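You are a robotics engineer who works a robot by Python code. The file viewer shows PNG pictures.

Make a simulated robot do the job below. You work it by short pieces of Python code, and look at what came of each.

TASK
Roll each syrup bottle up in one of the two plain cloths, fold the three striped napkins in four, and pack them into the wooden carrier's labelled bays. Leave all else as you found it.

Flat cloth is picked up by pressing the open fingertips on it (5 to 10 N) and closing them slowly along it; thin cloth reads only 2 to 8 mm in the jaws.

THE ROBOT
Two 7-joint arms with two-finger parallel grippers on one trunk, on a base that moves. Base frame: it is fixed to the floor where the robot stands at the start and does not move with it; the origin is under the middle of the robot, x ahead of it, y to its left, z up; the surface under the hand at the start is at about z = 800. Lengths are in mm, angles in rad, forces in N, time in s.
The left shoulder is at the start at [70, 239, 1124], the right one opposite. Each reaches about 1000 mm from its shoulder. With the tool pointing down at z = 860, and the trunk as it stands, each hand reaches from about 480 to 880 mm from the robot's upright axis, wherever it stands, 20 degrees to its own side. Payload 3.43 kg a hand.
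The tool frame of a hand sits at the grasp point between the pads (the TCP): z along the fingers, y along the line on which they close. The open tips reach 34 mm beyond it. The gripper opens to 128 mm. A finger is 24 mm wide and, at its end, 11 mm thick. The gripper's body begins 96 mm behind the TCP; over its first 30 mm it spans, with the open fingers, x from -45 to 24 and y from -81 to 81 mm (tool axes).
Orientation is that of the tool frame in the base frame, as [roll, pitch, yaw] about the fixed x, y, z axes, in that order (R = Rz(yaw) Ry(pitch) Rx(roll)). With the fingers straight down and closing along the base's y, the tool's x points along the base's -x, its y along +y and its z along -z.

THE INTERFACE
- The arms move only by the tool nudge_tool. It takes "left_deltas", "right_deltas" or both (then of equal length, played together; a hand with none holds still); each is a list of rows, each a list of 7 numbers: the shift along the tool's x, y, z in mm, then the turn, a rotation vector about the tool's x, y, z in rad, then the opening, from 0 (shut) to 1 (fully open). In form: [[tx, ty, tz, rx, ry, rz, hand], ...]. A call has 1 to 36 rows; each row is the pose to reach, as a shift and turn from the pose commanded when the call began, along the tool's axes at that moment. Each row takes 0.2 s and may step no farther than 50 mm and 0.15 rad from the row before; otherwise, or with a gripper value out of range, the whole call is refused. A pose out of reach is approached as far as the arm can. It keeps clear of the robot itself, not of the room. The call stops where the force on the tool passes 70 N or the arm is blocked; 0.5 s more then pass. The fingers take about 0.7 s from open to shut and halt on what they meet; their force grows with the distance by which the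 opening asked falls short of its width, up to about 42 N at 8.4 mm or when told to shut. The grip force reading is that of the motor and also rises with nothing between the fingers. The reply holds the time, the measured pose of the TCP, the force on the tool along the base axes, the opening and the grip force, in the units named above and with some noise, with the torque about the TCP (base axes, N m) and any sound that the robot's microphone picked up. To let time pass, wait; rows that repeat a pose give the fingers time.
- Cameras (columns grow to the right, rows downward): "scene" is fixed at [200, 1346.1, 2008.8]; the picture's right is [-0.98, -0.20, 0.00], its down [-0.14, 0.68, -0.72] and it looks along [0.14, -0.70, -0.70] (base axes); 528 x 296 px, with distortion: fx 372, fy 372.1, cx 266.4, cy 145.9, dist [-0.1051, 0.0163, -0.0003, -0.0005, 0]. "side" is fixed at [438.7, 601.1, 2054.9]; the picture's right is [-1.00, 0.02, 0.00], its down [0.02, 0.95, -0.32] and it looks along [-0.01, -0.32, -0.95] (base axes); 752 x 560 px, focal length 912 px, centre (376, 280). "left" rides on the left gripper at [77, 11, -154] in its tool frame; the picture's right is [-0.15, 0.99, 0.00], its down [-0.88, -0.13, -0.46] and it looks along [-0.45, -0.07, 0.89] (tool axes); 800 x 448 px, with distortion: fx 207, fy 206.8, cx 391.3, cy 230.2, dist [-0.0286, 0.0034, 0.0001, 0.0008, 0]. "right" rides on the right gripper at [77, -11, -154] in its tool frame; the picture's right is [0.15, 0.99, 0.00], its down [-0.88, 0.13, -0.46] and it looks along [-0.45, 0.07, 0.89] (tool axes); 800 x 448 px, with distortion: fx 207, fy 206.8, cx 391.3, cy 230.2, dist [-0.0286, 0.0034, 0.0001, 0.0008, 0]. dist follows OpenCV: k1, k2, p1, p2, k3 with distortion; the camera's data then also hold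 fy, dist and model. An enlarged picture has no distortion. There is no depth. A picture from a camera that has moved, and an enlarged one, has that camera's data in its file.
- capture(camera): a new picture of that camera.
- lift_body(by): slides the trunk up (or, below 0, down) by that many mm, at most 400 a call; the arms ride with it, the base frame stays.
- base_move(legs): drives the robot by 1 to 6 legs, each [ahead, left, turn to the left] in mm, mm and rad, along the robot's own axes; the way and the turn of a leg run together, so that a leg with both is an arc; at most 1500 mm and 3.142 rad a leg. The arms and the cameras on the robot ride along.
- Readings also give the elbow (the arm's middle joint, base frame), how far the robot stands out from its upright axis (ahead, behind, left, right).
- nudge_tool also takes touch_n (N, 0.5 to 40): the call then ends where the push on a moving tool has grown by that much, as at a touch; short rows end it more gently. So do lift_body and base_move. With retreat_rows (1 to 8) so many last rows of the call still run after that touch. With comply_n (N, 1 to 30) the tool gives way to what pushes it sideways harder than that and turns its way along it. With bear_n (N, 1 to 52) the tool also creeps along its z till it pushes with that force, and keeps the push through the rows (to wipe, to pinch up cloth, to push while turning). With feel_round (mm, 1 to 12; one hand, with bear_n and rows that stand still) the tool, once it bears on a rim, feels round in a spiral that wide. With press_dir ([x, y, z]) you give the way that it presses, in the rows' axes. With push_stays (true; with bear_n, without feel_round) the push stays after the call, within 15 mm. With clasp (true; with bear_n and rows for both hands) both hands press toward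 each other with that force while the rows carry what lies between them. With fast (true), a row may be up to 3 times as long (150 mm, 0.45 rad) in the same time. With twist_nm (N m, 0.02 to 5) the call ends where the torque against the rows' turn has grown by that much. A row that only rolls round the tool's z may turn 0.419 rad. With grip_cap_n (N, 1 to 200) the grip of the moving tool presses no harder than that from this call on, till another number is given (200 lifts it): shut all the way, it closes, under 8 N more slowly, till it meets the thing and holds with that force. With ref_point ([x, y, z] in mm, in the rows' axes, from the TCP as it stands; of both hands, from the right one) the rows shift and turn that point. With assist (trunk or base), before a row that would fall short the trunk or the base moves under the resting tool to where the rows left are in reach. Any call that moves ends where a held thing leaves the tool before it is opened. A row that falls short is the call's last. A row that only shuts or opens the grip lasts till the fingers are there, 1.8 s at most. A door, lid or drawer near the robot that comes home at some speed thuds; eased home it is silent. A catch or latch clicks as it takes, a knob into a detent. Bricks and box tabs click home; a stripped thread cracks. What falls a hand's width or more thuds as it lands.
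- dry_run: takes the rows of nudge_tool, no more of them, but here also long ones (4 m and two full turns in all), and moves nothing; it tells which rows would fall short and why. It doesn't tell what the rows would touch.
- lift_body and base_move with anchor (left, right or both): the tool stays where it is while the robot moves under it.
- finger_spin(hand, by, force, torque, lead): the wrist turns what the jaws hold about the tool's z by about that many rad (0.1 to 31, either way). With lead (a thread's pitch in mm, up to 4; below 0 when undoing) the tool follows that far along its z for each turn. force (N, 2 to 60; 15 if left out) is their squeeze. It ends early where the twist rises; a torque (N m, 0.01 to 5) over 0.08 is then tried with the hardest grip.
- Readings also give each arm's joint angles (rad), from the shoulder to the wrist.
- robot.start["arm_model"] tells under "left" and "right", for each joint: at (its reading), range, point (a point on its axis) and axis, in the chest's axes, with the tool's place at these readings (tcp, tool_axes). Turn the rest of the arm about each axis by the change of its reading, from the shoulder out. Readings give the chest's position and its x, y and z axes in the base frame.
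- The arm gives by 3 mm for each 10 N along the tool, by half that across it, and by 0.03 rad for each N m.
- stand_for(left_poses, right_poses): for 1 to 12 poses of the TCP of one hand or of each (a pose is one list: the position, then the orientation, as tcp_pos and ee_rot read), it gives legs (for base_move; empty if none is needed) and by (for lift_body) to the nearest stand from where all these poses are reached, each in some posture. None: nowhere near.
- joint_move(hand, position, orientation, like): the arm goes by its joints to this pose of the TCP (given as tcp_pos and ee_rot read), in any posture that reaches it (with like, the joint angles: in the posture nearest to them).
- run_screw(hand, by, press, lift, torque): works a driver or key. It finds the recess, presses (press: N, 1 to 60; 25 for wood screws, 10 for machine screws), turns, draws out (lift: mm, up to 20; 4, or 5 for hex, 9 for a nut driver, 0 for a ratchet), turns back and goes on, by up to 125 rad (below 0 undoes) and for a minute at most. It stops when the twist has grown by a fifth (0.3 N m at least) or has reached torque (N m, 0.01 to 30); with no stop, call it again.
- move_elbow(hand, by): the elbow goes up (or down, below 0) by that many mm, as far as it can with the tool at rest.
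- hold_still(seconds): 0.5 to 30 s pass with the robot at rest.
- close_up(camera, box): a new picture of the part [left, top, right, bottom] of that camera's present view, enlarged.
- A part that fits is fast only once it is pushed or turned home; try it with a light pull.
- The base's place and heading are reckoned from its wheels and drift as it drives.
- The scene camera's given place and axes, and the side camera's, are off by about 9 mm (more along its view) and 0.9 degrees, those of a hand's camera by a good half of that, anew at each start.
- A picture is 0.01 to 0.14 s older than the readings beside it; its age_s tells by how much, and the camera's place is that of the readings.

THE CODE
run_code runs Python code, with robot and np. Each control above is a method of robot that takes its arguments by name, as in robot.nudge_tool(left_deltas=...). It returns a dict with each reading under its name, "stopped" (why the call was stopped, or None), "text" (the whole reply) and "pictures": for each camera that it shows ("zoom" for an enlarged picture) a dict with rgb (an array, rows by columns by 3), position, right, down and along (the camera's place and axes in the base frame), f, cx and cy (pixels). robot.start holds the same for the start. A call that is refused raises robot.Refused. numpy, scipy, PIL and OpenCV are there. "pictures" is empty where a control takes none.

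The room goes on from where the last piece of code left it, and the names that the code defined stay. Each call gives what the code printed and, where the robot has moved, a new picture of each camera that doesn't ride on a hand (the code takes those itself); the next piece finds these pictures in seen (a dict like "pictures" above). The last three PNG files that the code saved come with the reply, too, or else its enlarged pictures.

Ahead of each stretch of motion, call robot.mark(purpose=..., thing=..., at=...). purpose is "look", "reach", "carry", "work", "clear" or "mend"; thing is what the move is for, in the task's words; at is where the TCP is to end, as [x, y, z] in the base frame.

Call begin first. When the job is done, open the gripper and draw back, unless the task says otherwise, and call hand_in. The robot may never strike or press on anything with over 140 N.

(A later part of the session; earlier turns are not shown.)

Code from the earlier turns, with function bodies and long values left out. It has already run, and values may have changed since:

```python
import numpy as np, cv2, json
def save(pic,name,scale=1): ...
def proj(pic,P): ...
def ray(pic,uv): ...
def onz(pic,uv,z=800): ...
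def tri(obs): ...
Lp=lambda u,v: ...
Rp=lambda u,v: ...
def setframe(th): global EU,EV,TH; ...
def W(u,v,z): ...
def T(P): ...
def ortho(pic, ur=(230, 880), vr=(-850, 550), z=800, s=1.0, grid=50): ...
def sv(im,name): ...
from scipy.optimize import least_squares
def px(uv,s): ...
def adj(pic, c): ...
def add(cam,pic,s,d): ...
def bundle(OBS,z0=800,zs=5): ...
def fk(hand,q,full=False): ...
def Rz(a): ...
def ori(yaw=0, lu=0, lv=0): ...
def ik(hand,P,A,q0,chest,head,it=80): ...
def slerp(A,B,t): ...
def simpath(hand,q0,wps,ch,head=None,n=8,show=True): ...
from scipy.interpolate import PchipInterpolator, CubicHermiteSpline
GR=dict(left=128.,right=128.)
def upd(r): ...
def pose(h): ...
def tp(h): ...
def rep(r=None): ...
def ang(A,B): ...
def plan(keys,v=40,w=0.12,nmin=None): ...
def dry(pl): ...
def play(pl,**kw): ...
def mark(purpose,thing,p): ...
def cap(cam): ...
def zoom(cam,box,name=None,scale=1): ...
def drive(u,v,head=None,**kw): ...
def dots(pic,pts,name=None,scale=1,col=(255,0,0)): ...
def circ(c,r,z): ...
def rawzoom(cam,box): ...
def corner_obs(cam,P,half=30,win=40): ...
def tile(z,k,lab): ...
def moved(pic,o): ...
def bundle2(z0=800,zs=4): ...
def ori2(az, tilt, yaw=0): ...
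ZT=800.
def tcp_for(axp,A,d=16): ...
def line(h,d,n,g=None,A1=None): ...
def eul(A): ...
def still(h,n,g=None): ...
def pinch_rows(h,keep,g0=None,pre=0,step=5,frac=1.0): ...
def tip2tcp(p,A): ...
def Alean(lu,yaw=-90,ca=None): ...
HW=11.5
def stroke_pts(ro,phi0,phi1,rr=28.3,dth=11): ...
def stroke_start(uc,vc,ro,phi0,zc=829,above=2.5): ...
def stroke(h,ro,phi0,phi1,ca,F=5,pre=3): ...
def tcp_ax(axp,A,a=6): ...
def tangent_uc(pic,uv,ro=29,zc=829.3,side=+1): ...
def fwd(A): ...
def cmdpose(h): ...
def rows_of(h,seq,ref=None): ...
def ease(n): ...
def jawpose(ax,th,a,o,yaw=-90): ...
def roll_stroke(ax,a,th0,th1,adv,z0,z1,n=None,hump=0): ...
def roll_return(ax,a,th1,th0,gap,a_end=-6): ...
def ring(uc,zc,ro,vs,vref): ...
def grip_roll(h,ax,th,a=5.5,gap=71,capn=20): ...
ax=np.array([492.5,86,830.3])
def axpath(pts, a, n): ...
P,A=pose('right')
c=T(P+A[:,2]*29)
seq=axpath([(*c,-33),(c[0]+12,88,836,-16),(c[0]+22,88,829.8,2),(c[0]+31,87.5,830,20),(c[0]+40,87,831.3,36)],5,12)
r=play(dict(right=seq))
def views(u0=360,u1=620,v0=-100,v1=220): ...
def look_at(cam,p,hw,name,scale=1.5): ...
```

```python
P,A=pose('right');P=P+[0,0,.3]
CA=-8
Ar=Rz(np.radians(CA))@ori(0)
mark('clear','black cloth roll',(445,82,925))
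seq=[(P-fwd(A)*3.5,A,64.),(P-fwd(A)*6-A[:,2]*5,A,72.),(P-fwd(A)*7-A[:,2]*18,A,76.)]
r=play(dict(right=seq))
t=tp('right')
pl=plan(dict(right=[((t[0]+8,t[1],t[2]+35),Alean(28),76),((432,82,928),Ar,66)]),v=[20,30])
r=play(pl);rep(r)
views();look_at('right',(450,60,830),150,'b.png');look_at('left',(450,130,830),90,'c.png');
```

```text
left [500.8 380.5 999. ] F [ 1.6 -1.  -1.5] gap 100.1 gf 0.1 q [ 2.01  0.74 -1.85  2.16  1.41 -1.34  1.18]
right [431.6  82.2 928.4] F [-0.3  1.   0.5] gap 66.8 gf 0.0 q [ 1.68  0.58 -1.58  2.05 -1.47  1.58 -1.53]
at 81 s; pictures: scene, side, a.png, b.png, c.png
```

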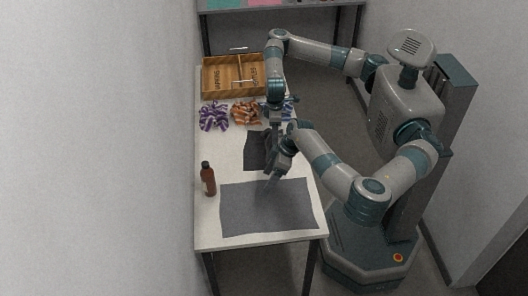

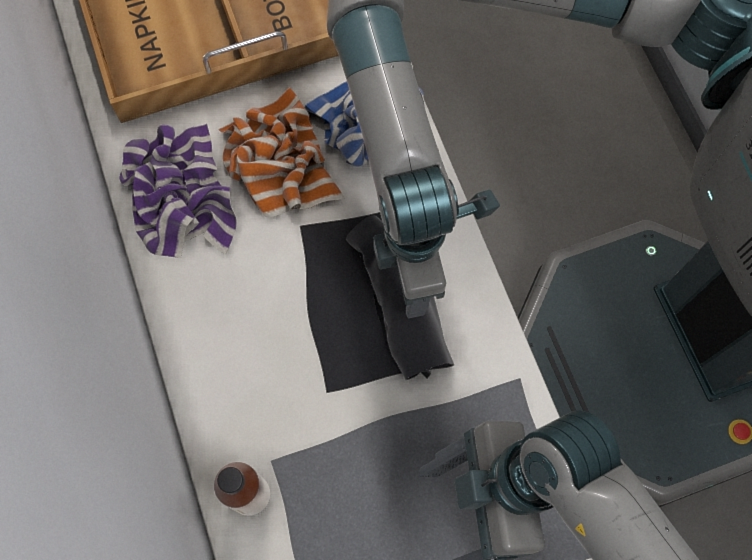

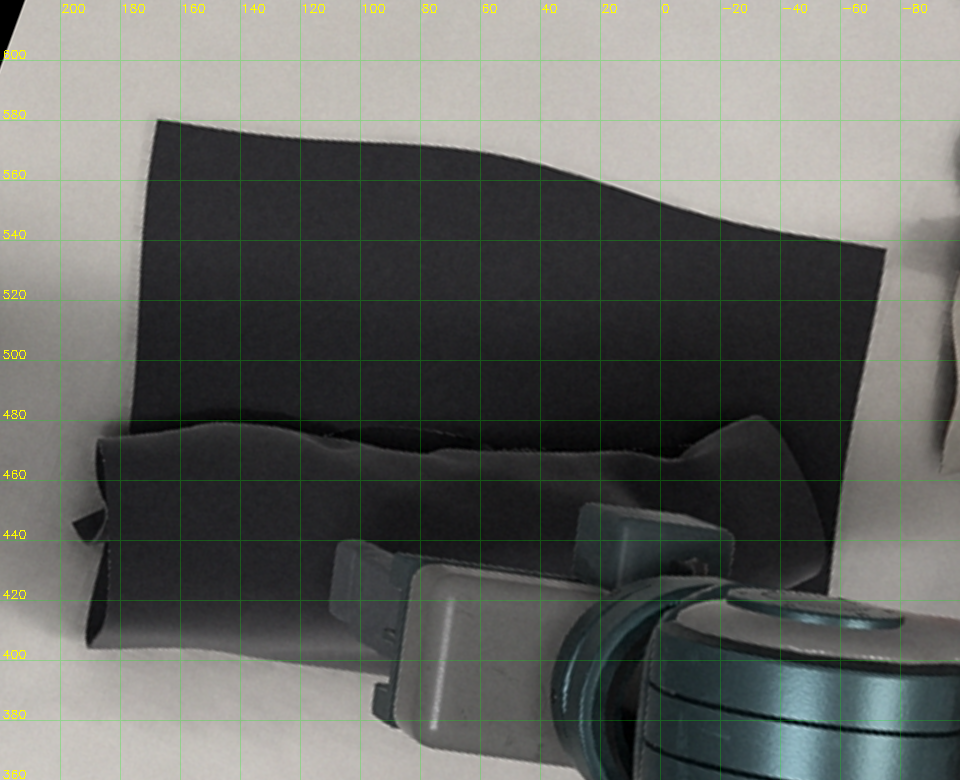

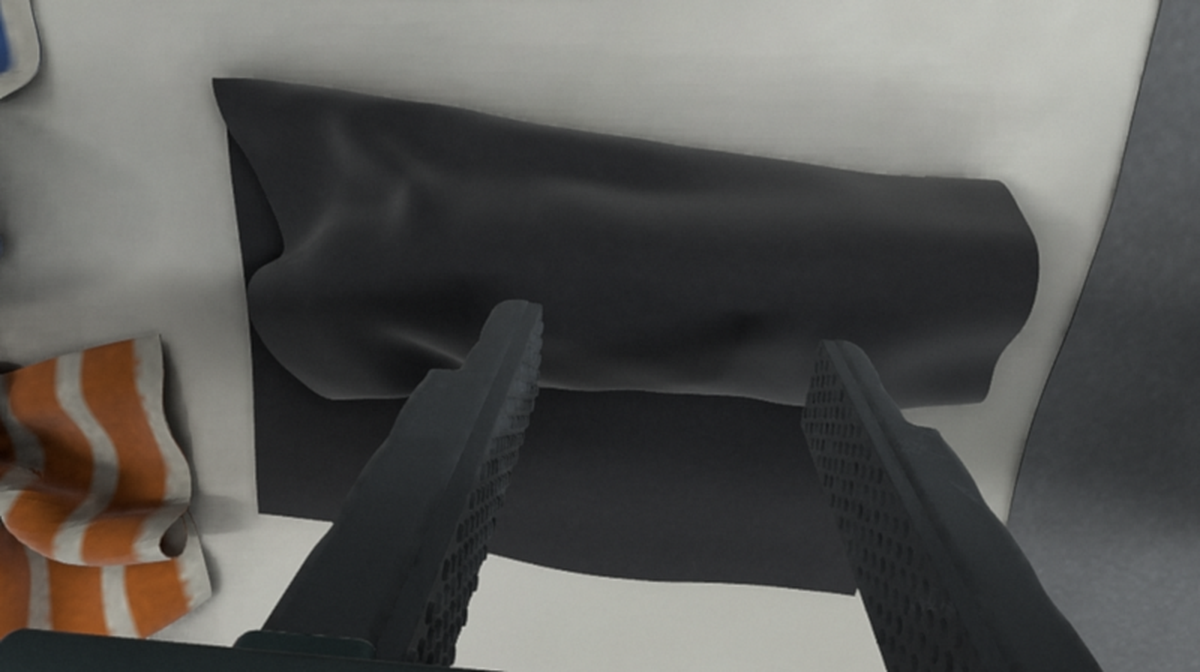

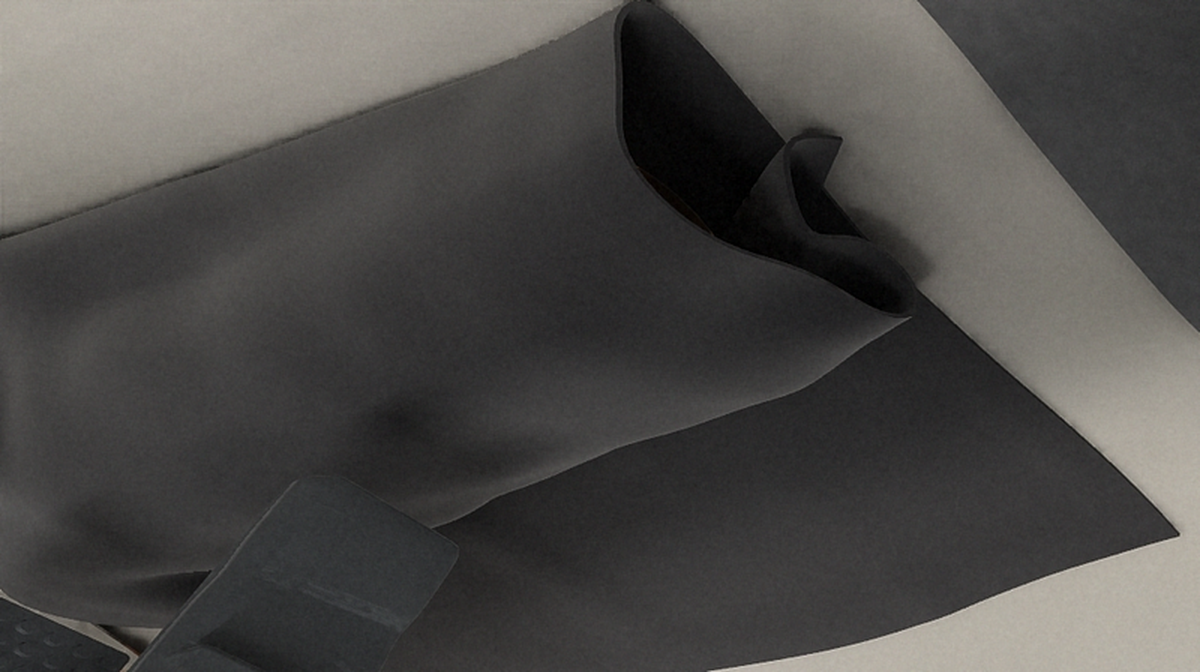

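```python
def enh(pic,g=3.0):
    q=dict(pic);q['rgb']=np.clip(cv2.GaussianBlur(pic['rgb'].astype(np.float32),(0,0),1.2)*g-40,0,255);return q
zr=look_at('right',(440,60,830),150,None)
sv(ortho(enh(zr),(360,520),(-90,210),855,s=4,grid=20),'a.png')
zl=look_at('left',(440,90,830),100,None)
sv(ortho(enh(zl,2.2),(360,520),(-90,210),855,s=4,grid=20),'b.png')
print(T(zr['position']),T(zl['position']))
```

```text
[ 354.36   79.62 1078.15] [ 363.13  417.35 1110.55]
at 81 s; pictures: a.png, b.png
```

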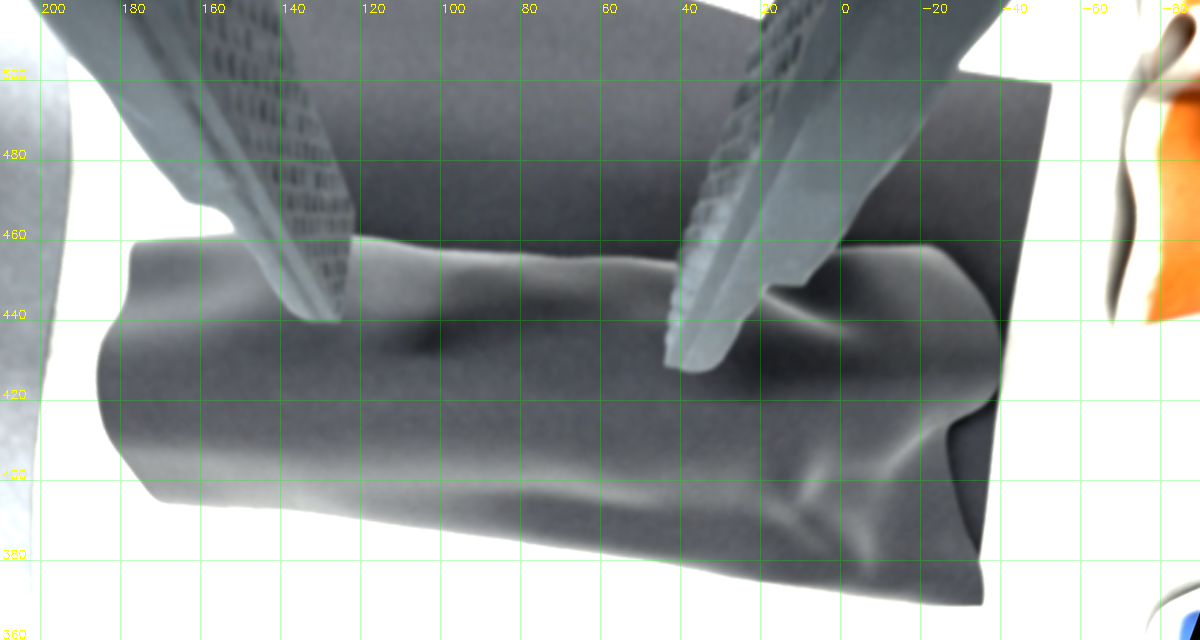

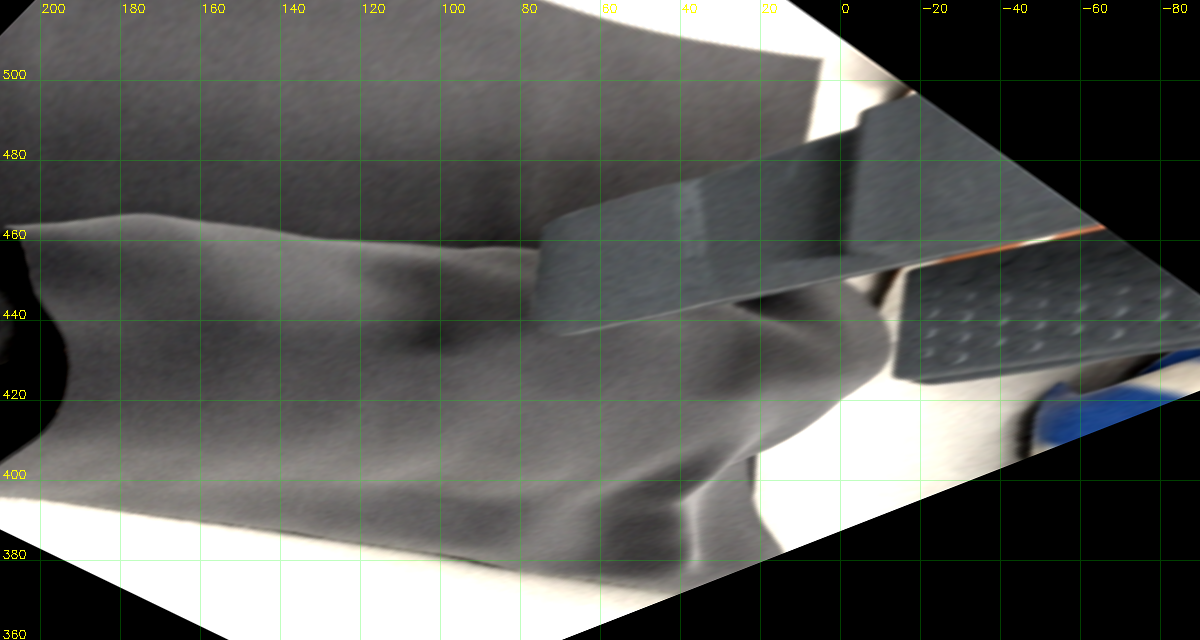

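```python
def belt_pts(ro,phi1,x0=-8.5,rr=28.3,dth=10):
    # tip centre starts at x0 from the roll's centre, flat on top
    af=(HW-x0)/ro;tot=af+np.radians(phi1);n=int(np.ceil(tot/np.radians(dth)))
    out=[(x0,ro)]
    for t in tot*ease(n):
        c=rr*t
        out.append((c+x0+ro*t,ro) if t<af else (c+ro*np.sin(t-af)+HW,ro*np.cos(t-af)))
    return np.array(out),rr*tot
def belt(h,ro,phi1,ca,F=5,pre=2,x0=-8.5):
    p,adv=belt_pts(ro,phi1,x0);P,A=pose(h);e=Rz(np.radians(ca))@EU
    rows=[[0,0,0,0,0,0,GR[h]/128]]*pre+[[*map(float,A.T@(e*(a-p[0,0])+np.array([0,0,b-p[0,1]]))),0,0,0,GR[h]/128] for a,b in p[1:]]
    r=upd(robot.nudge_tool(**{h+'_deltas':rows},bear_n=F));print('advance',round(adv,1),'planned dz',round(p[-1,1]-p[0,1],1),'got',T(pose(h)[0]-P).round(1));return r,adv
CA=-6;Ar=Rz(np.radians(CA))@ori(0)
mark('reach','black cloth roll',(413,85,892))
r=play(plan(dict(right=[((413,85,896),Ar,70)]),v=14))
r=play(dict(right=line('right',(0,0,-10),4)),touch_n=3);rep(r)
mark('work','roll the bottle up in the black cloth',(500,76,880))
r,adv=belt('right',29,55,CA);rep(r)
views();look_at('right',(470,60,830),150,'b.png');look_at('left',(470,130,830),90,'c.png');
```

```text
STOPPED: stopped in row 4 (right hand): the force on the tool changed by as much as was asked; the commanded pose now lies on the row's line, as far along as the tool got
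left [500.8 380.5 998.9] F [ 0.8 -0.4 -1. ] gap 100.1 gf 0.1 q [ 2.01  0.74 -1.85  2.16  1.41 -1.34  1.18]
right [413.4  85.1 890.2] F [-0.5  0.3  1.3] gap 69.8 gf 0.0 q [ 1.62  0.58 -1.61  2.11 -1.54  1.54 -1.5 ]
advance 46.7 planned dz -12.4 got [89.8 -9.2 -5.3]
left [500.9 380.4 999. ] F [ 1.1 -0.2 -1.2] gap 100.1 gf 0.0 q [ 2.01  0.74 -1.85  2.16  1.41 -1.34  1.18]
right [503.2  76.  884.9] F [0.3 0.5 2.4] gap 69.8 gf 0.0 q [ 1.6   0.55 -1.6   1.82 -1.55  1.55 -1.76]
at 87 s; pictures: scene, side, a.png, b.png, c.png
```

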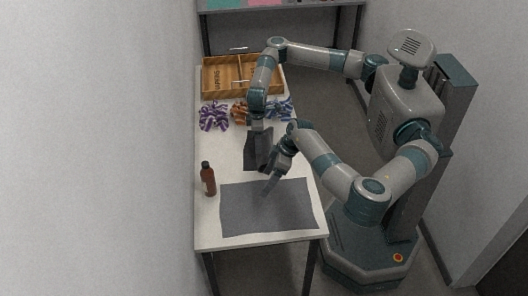

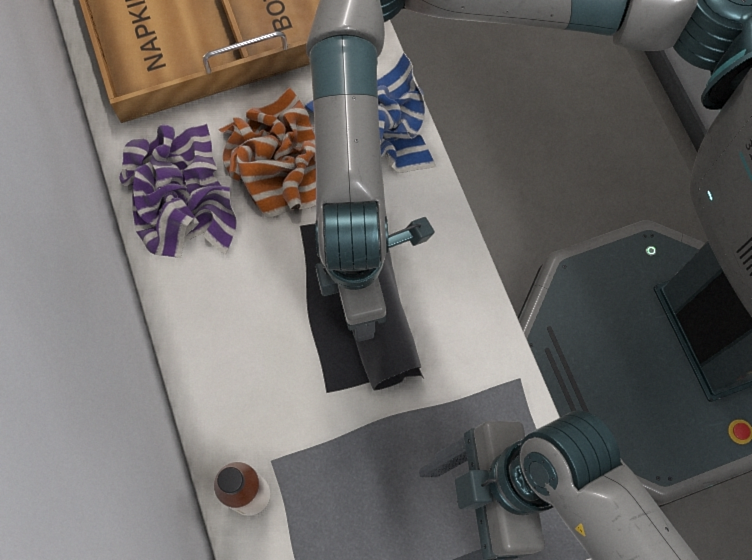

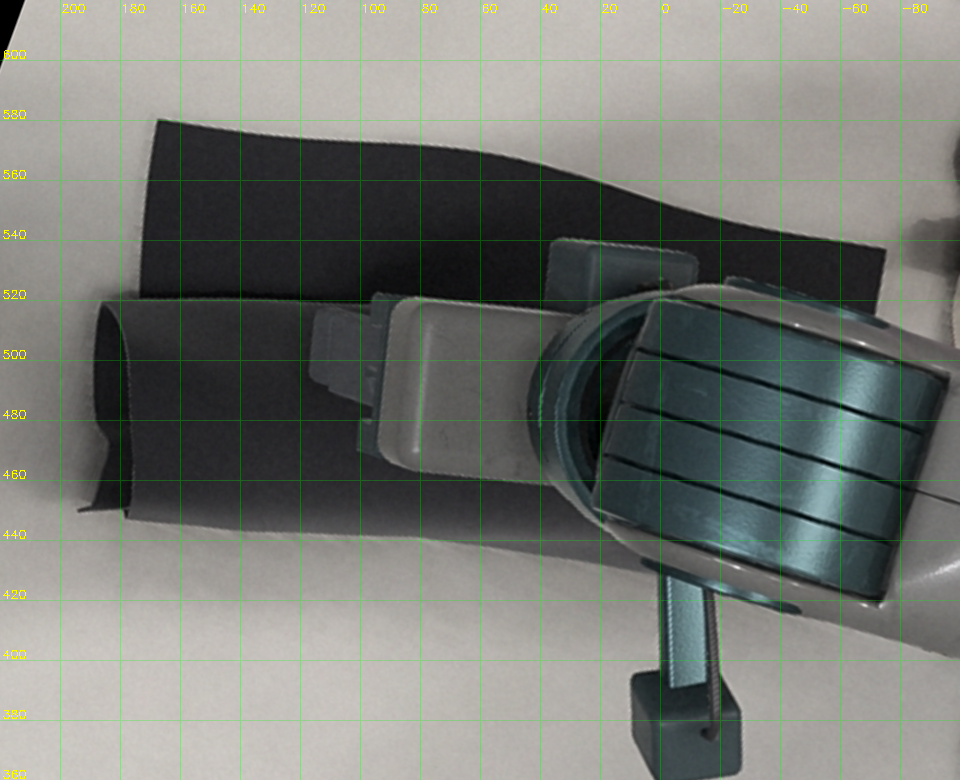

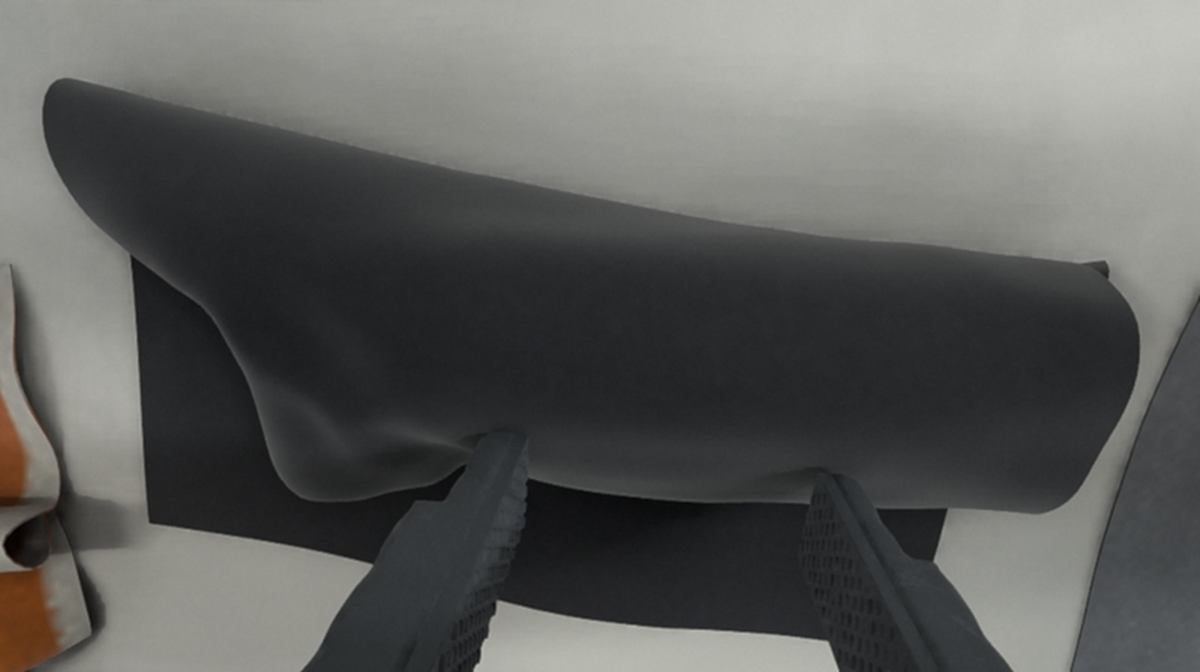

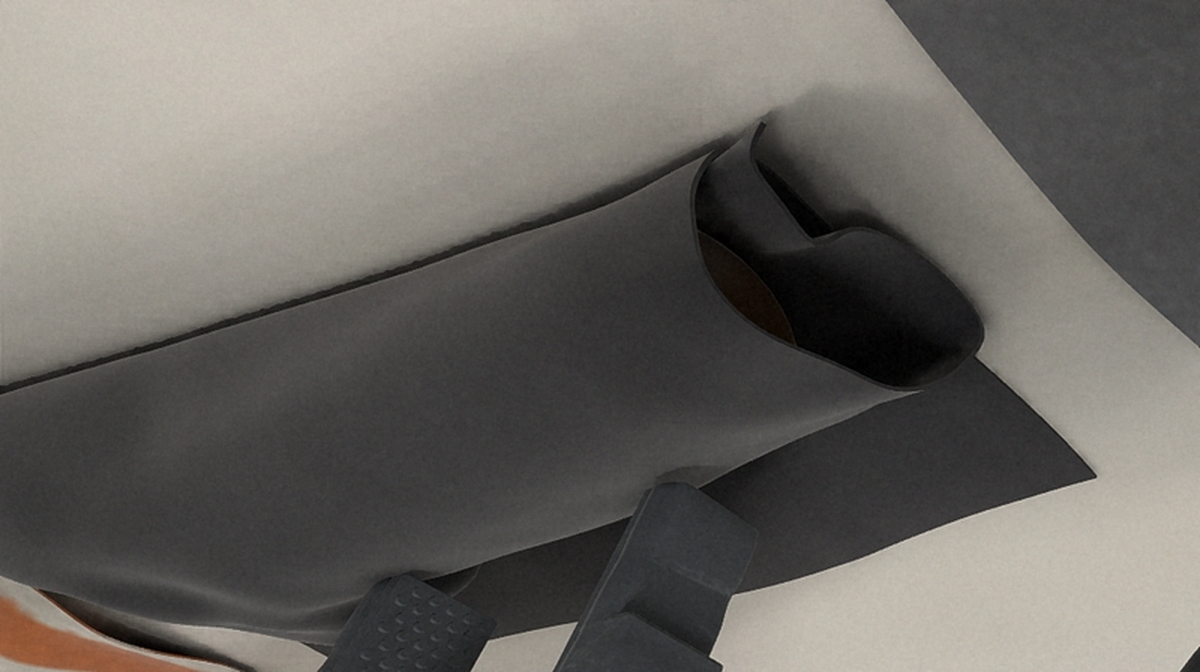

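```python
t=tp('right')
mark('reach','black cloth roll: next stroke',(463,80,895))
r=play(plan(dict(right=[((t[0]+1,t[1],904),None,None),((463,80,906),None,None)]),v=[13,22]));rep(r)
zr=look_at('right',(480,60,830),170,None)
sv(ortho(enh(zr),(400,560),(-90,210),857,s=4,grid=20),'b.png');views();look_at('left',(470,130,830),90,'c.png');
```

```text
left [500.8 380.5 999. ] F [ 1.  -1.  -1.3] gap 100.1 gf 0.1 q [ 2.01  0.74 -1.85  2.16  1.41 -1.34  1.18]
right [463.1  80.  906.2] F [-0.3  1.   1.1] gap 69.8 gf 0.1 q [ 1.62  0.57 -1.58  1.96 -1.52  1.57 -1.65]
at 89 s; pictures: scene, side, b.png, a.png, c.png
```

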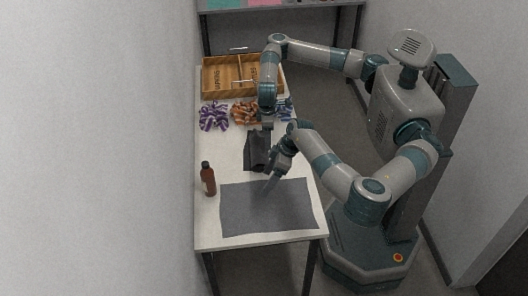

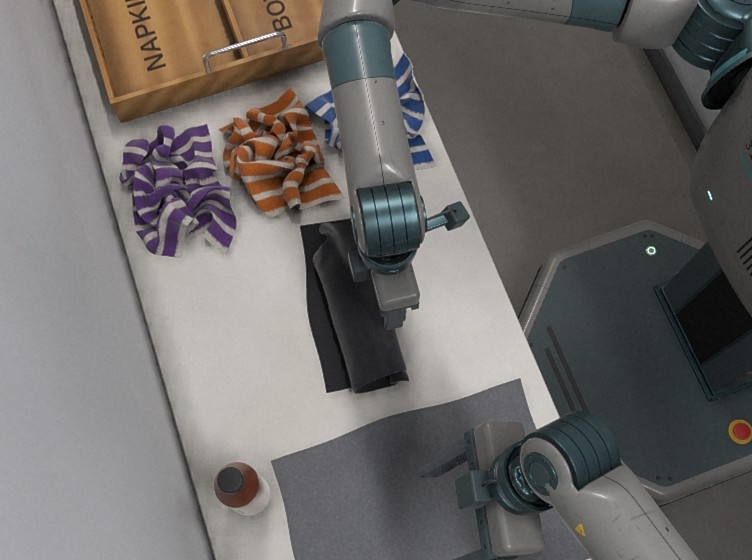

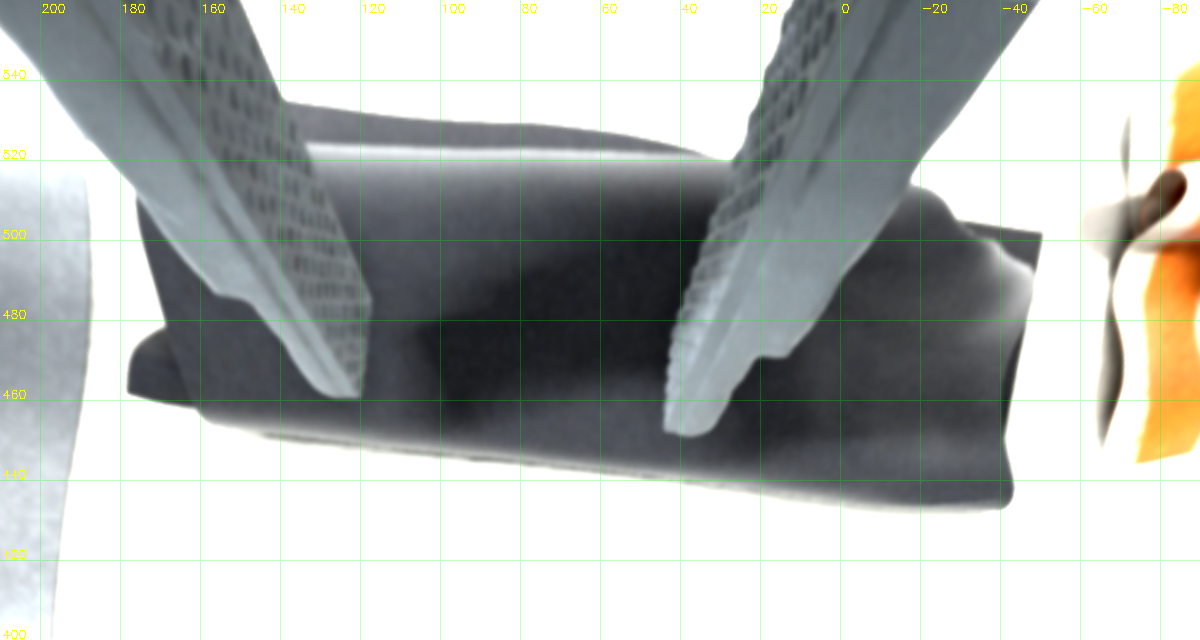

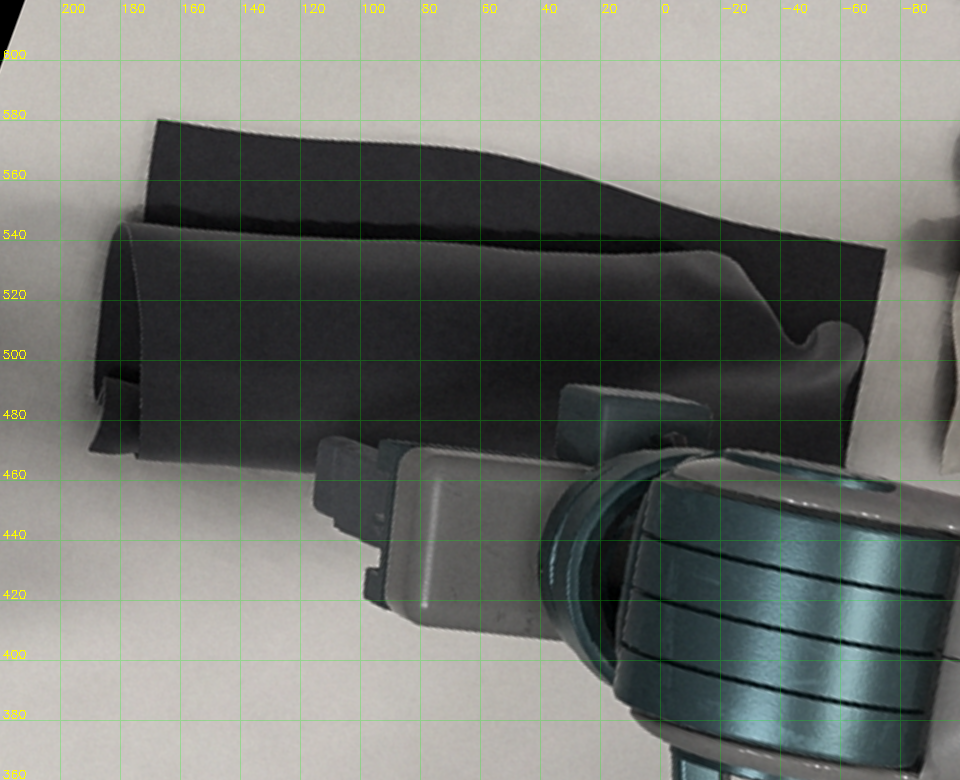

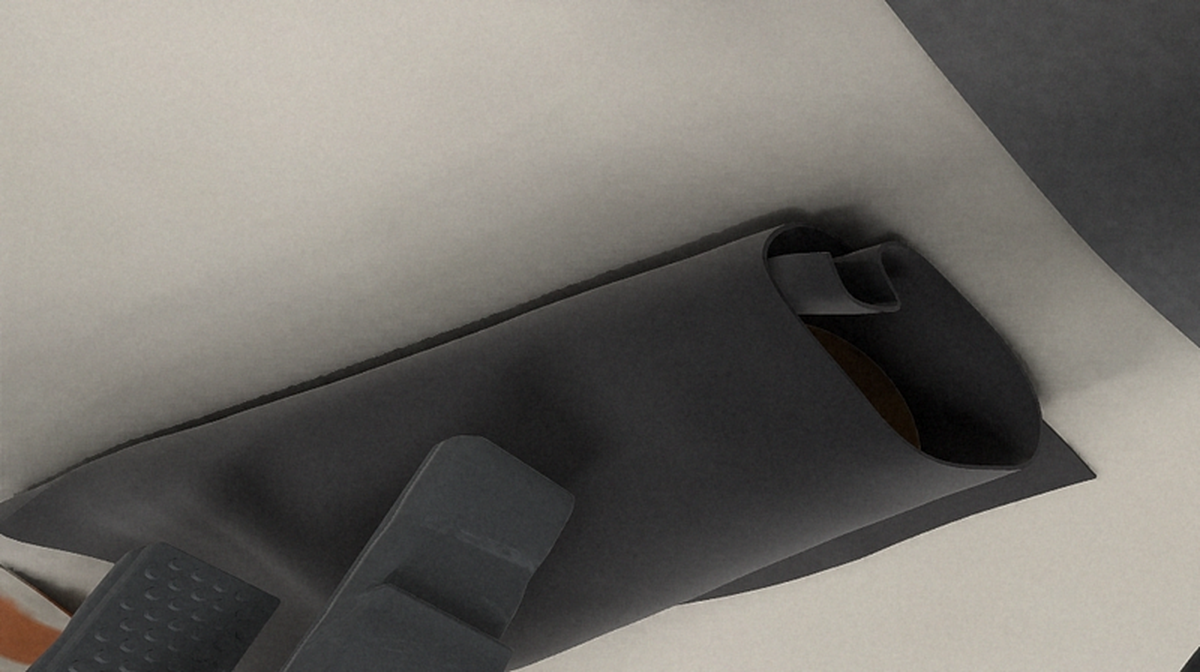

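```python
zl=look_at('left',(470,130,830),90,None)
def fit_base(pic,uvs,zc=830.8,r=26,x0=(500,145)):
    D_=T(ray(pic,uvs));c=T(pic['position'])
    def f(x):
        t=(x[1]-c[1])/D_[:,1];Q=c+D_*t[:,None];return np.hypot(Q[:,0]-x[0],Q[:,2]-zc)-r
    s=least_squares(f,x0);return s.x,s.fun
print(fit_base(zl,px([(808,326),(845,342),(875,366),(905,405),(918,446)],1.5)))
e=enh(zl,3);e['rgb']=np.clip(e['rgb']+40,0,255);dots(e,ring(502,830.8,26,(146,),146),'a.png',1.5);
```

```text
(array([508.91, 149.95]), array([-0.06,  0.04, -0.05,  0.13, -0.1 ]))
at 89 s; pictures: a.png
```

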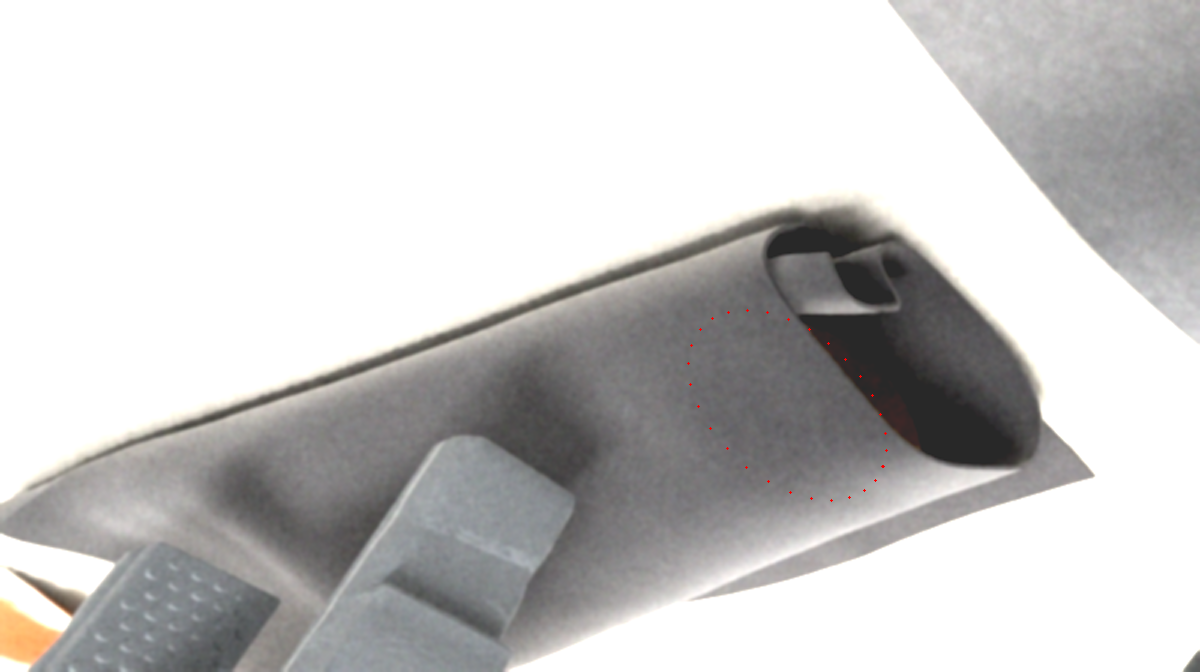

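```python
def belt_from(h,uc,vc,ca,ztop=859,phi1=58,ro=29.5,x0=-7,gap=70,F=5,thing='black cloth'):
    Ar=Rz(np.radians(ca))@ori(0);t=tp(h)
    mark('reach',thing+' roll',(uc+x0,vc,ztop+34))
    tgt=(uc+x0,vc,ztop+34+2.5)
    keys=[((uc+x0-3 if t[0]<uc+x0 else uc+x0+3,vc,ztop+34+11),Ar,gap)] if abs(t[0]-tgt[0])>12 else []
    play(plan({h:keys+[(tgt,Ar,gap)]},v=[24,9] if keys else 10))
    mark('work','roll the bottle up in the '+thing,(uc+x0+92,vc+92*np.sin(np.radians(ca)),ztop+22))
    return belt(h,ro,phi1,ca,F=F,pre=3,x0=x0)
r,adv=belt_from('right',503,82,-6);rep(r)
views(420,680);look_at('right',(540,60,830),150,'b.png');look_at('left',(540,130,830),90,'c.png');
```

```text
advance 46.4 planned dz -13.9 got [ 89.4  -9.2 -15.4]
left [500.8 380.5 999.1] F [ 1.4 -0.3 -1.1] gap 100.1 gf 0.1 q [ 2.01  0.74 -1.84  2.17  1.41 -1.34  1.18]
right [585.8  72.7 880.8] F [-0.3  0.9  0.5] gap 69.8 gf 0.0 q [ 1.58  0.46 -1.58  1.51 -1.56  1.56 -1.99]
at 93 s; pictures: scene, side, a.png, b.png, c.png
```

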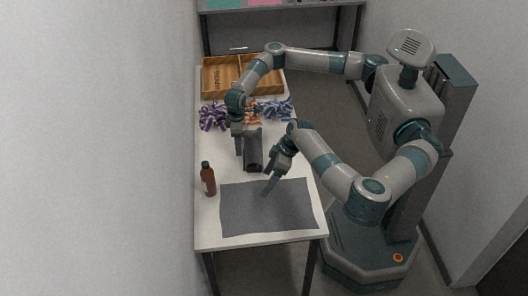

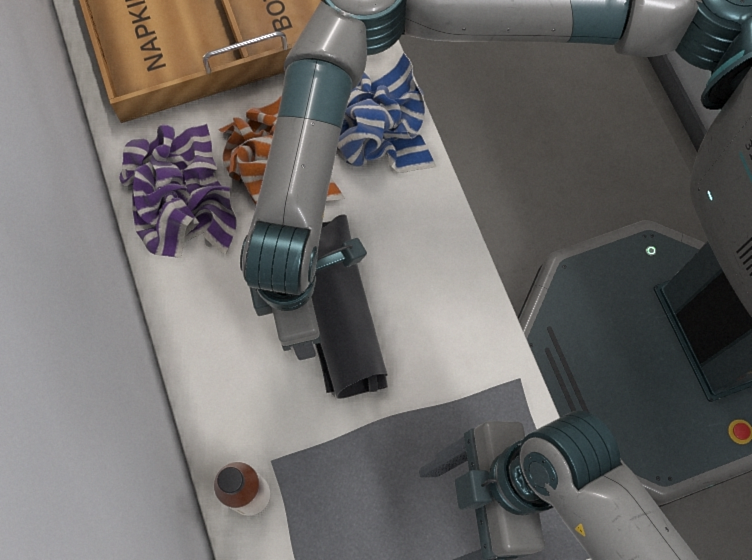

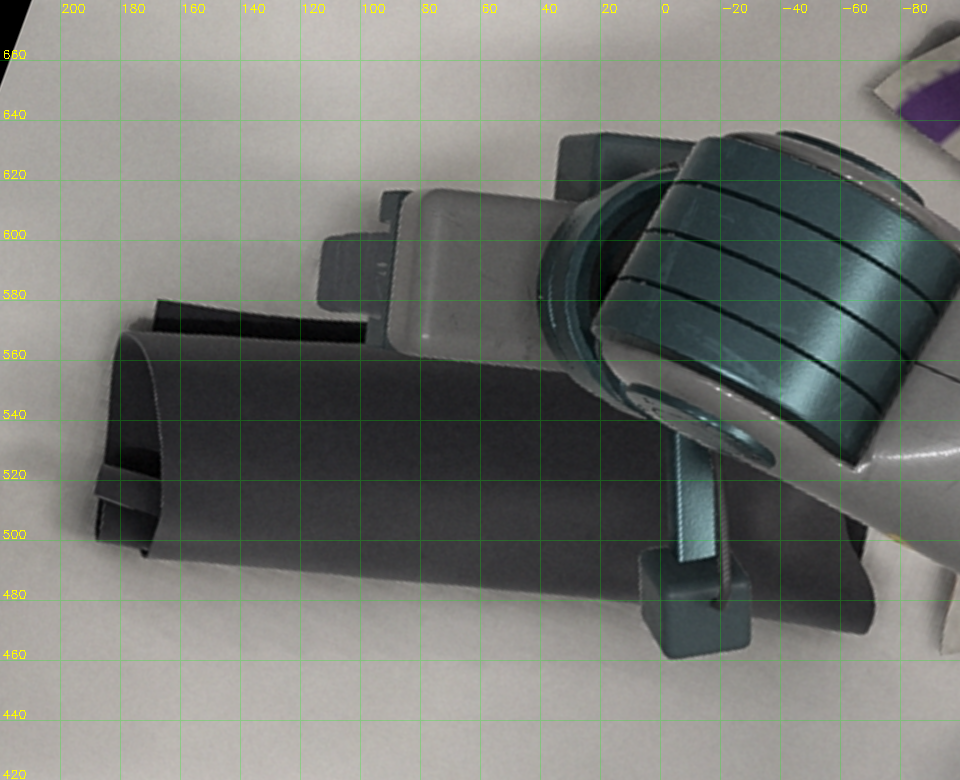

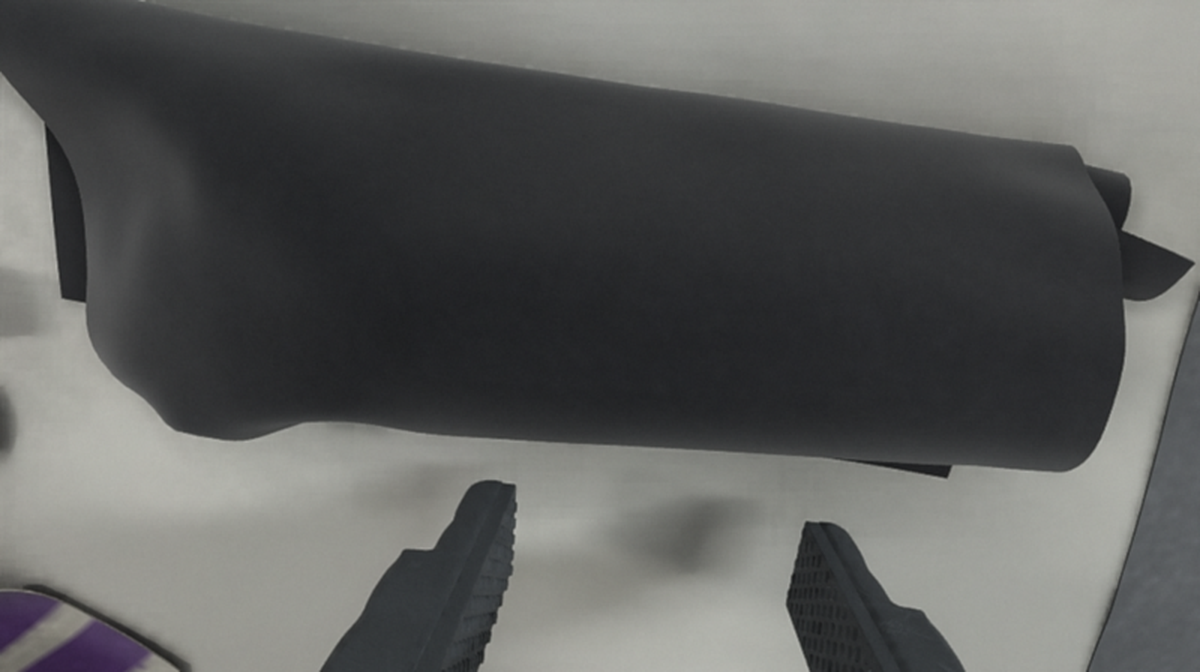

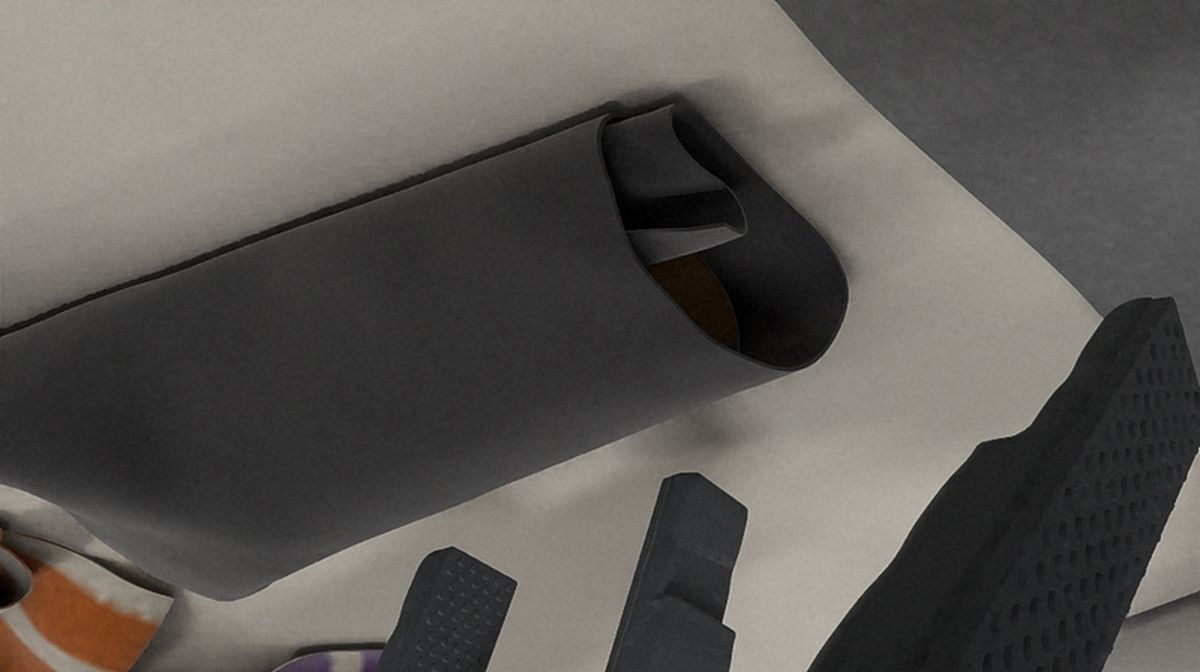

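```python
zl=look_at('left',(540,130,830),90,None)
print(fit_base(zl,px([(692,254),(712,270),(728,298),(737,325),(739,350)],1.5),zc=832,x0=(530,145)))
def back_to(h,uc,vc,z=907):
    t=tp(h);mark('reach','roll: next stroke',(uc,vc,895))
    return play(plan({h:[((t[0]+1,t[1],z-3),None,None),((uc,vc,z),None,None)]},v=[14,24]))
r=back_to('right',521,79)
r,adv=belt_from('right',529,79,-5,ztop=861,phi1=50,x0=-10,F=6);rep(r)
views(460,720);look_at('right',(570,60,830),150,'b.png');zl=look_at('left',(570,130,830),90,'c.png');
```

```text
(array([535.68, 149.91]), array([-0.79,  0.83,  0.18, -0.12, -0.23]))
Traceback (most recent call last):
  File "code44", line 8, in <module>
    r,adv=belt_from('right',529,79,-5,ztop=861,phi1=50,x0=-10,F=6);rep(r)
          ~~~~~~~~~^^^^^^^^^^^^^^^^^^^^^^^^^^^^^^^^^^^^^^^^^^^^^^^
  File "code43", line 7, in belt_from
    play(plan({h:keys+[(tgt,Ar,gap)]},v=[24,9] if keys else 10))
         ~~~~^^^^^^^^^^^^^^^^^^^^^^^^^^^^^^^^^^^^^^^^^^^^^^^^^^
  File "code9", line 30, in plan
    t=np.r_[0,np.cumsum(dur)];N=int(np.ceil(t[-1]));t*=N/t[-1];ts=np.arange(1,N+1);out={};ok=True
                                                    ^^^^^^^^^^
numpy._core._exceptions._UFuncOutputCastingError: Cannot cast ufunc 'multiply' output from dtype('float64') to dtype('int64') with casting rule 'same_kind'
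at 95 s; pictures: scene, side, 204_zoom.png
```

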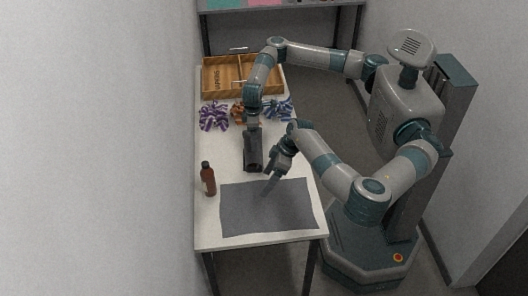

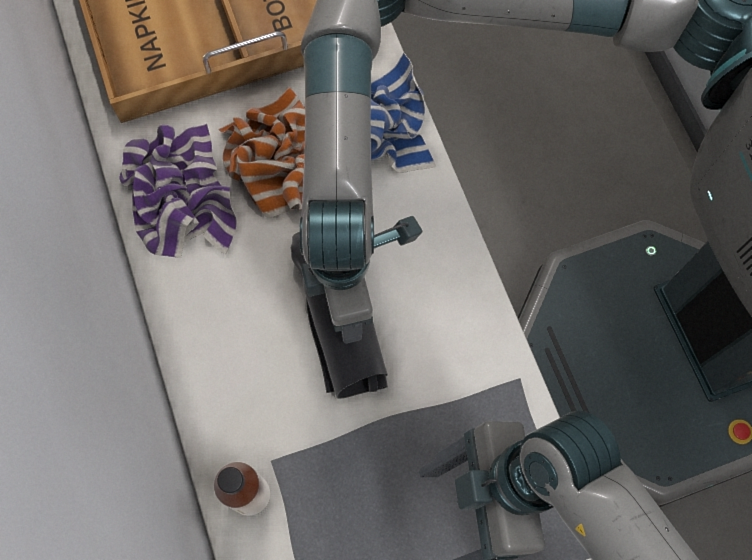

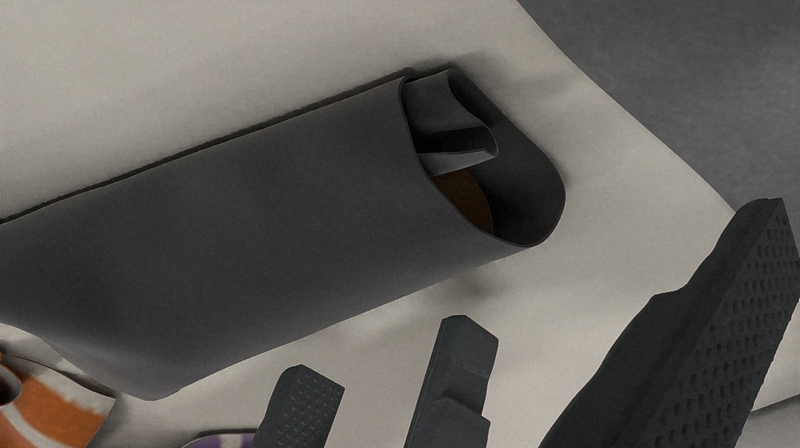

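```python
_plan0=plan
def plan(keys,v=40,w=0.12,nmin=None):
    return _plan0(keys,v,w,1.0 if nmin is None else np.asarray(nmin,float))
r,adv=belt_from('right',529,79,-5,ztop=861,phi1=50,x0=-10,F=6);rep(r)
views(460,720);look_at('right',(570,60,830),150,'b.png');zl=look_at('left',(570,130,830),90,'c.png');
```

```text
advance 45.3 planned dz -10.5 got [ 89.6  -8.3 -12.1]
left [500.7 380.5 999.1] F [ 0.9 -0.6 -1.3] gap 100.1 gf 0.0 q [ 2.01  0.74 -1.84  2.17  1.41 -1.34  1.18]
right [608.1  71.5 884.9] F [0.3 1.2 3.5] gap 69.8 gf 0.0 q [ 1.57  0.42 -1.57  1.41 -1.57  1.58 -2.08]
at 99 s; pictures: scene, side, a.png, b.png, c.png
```

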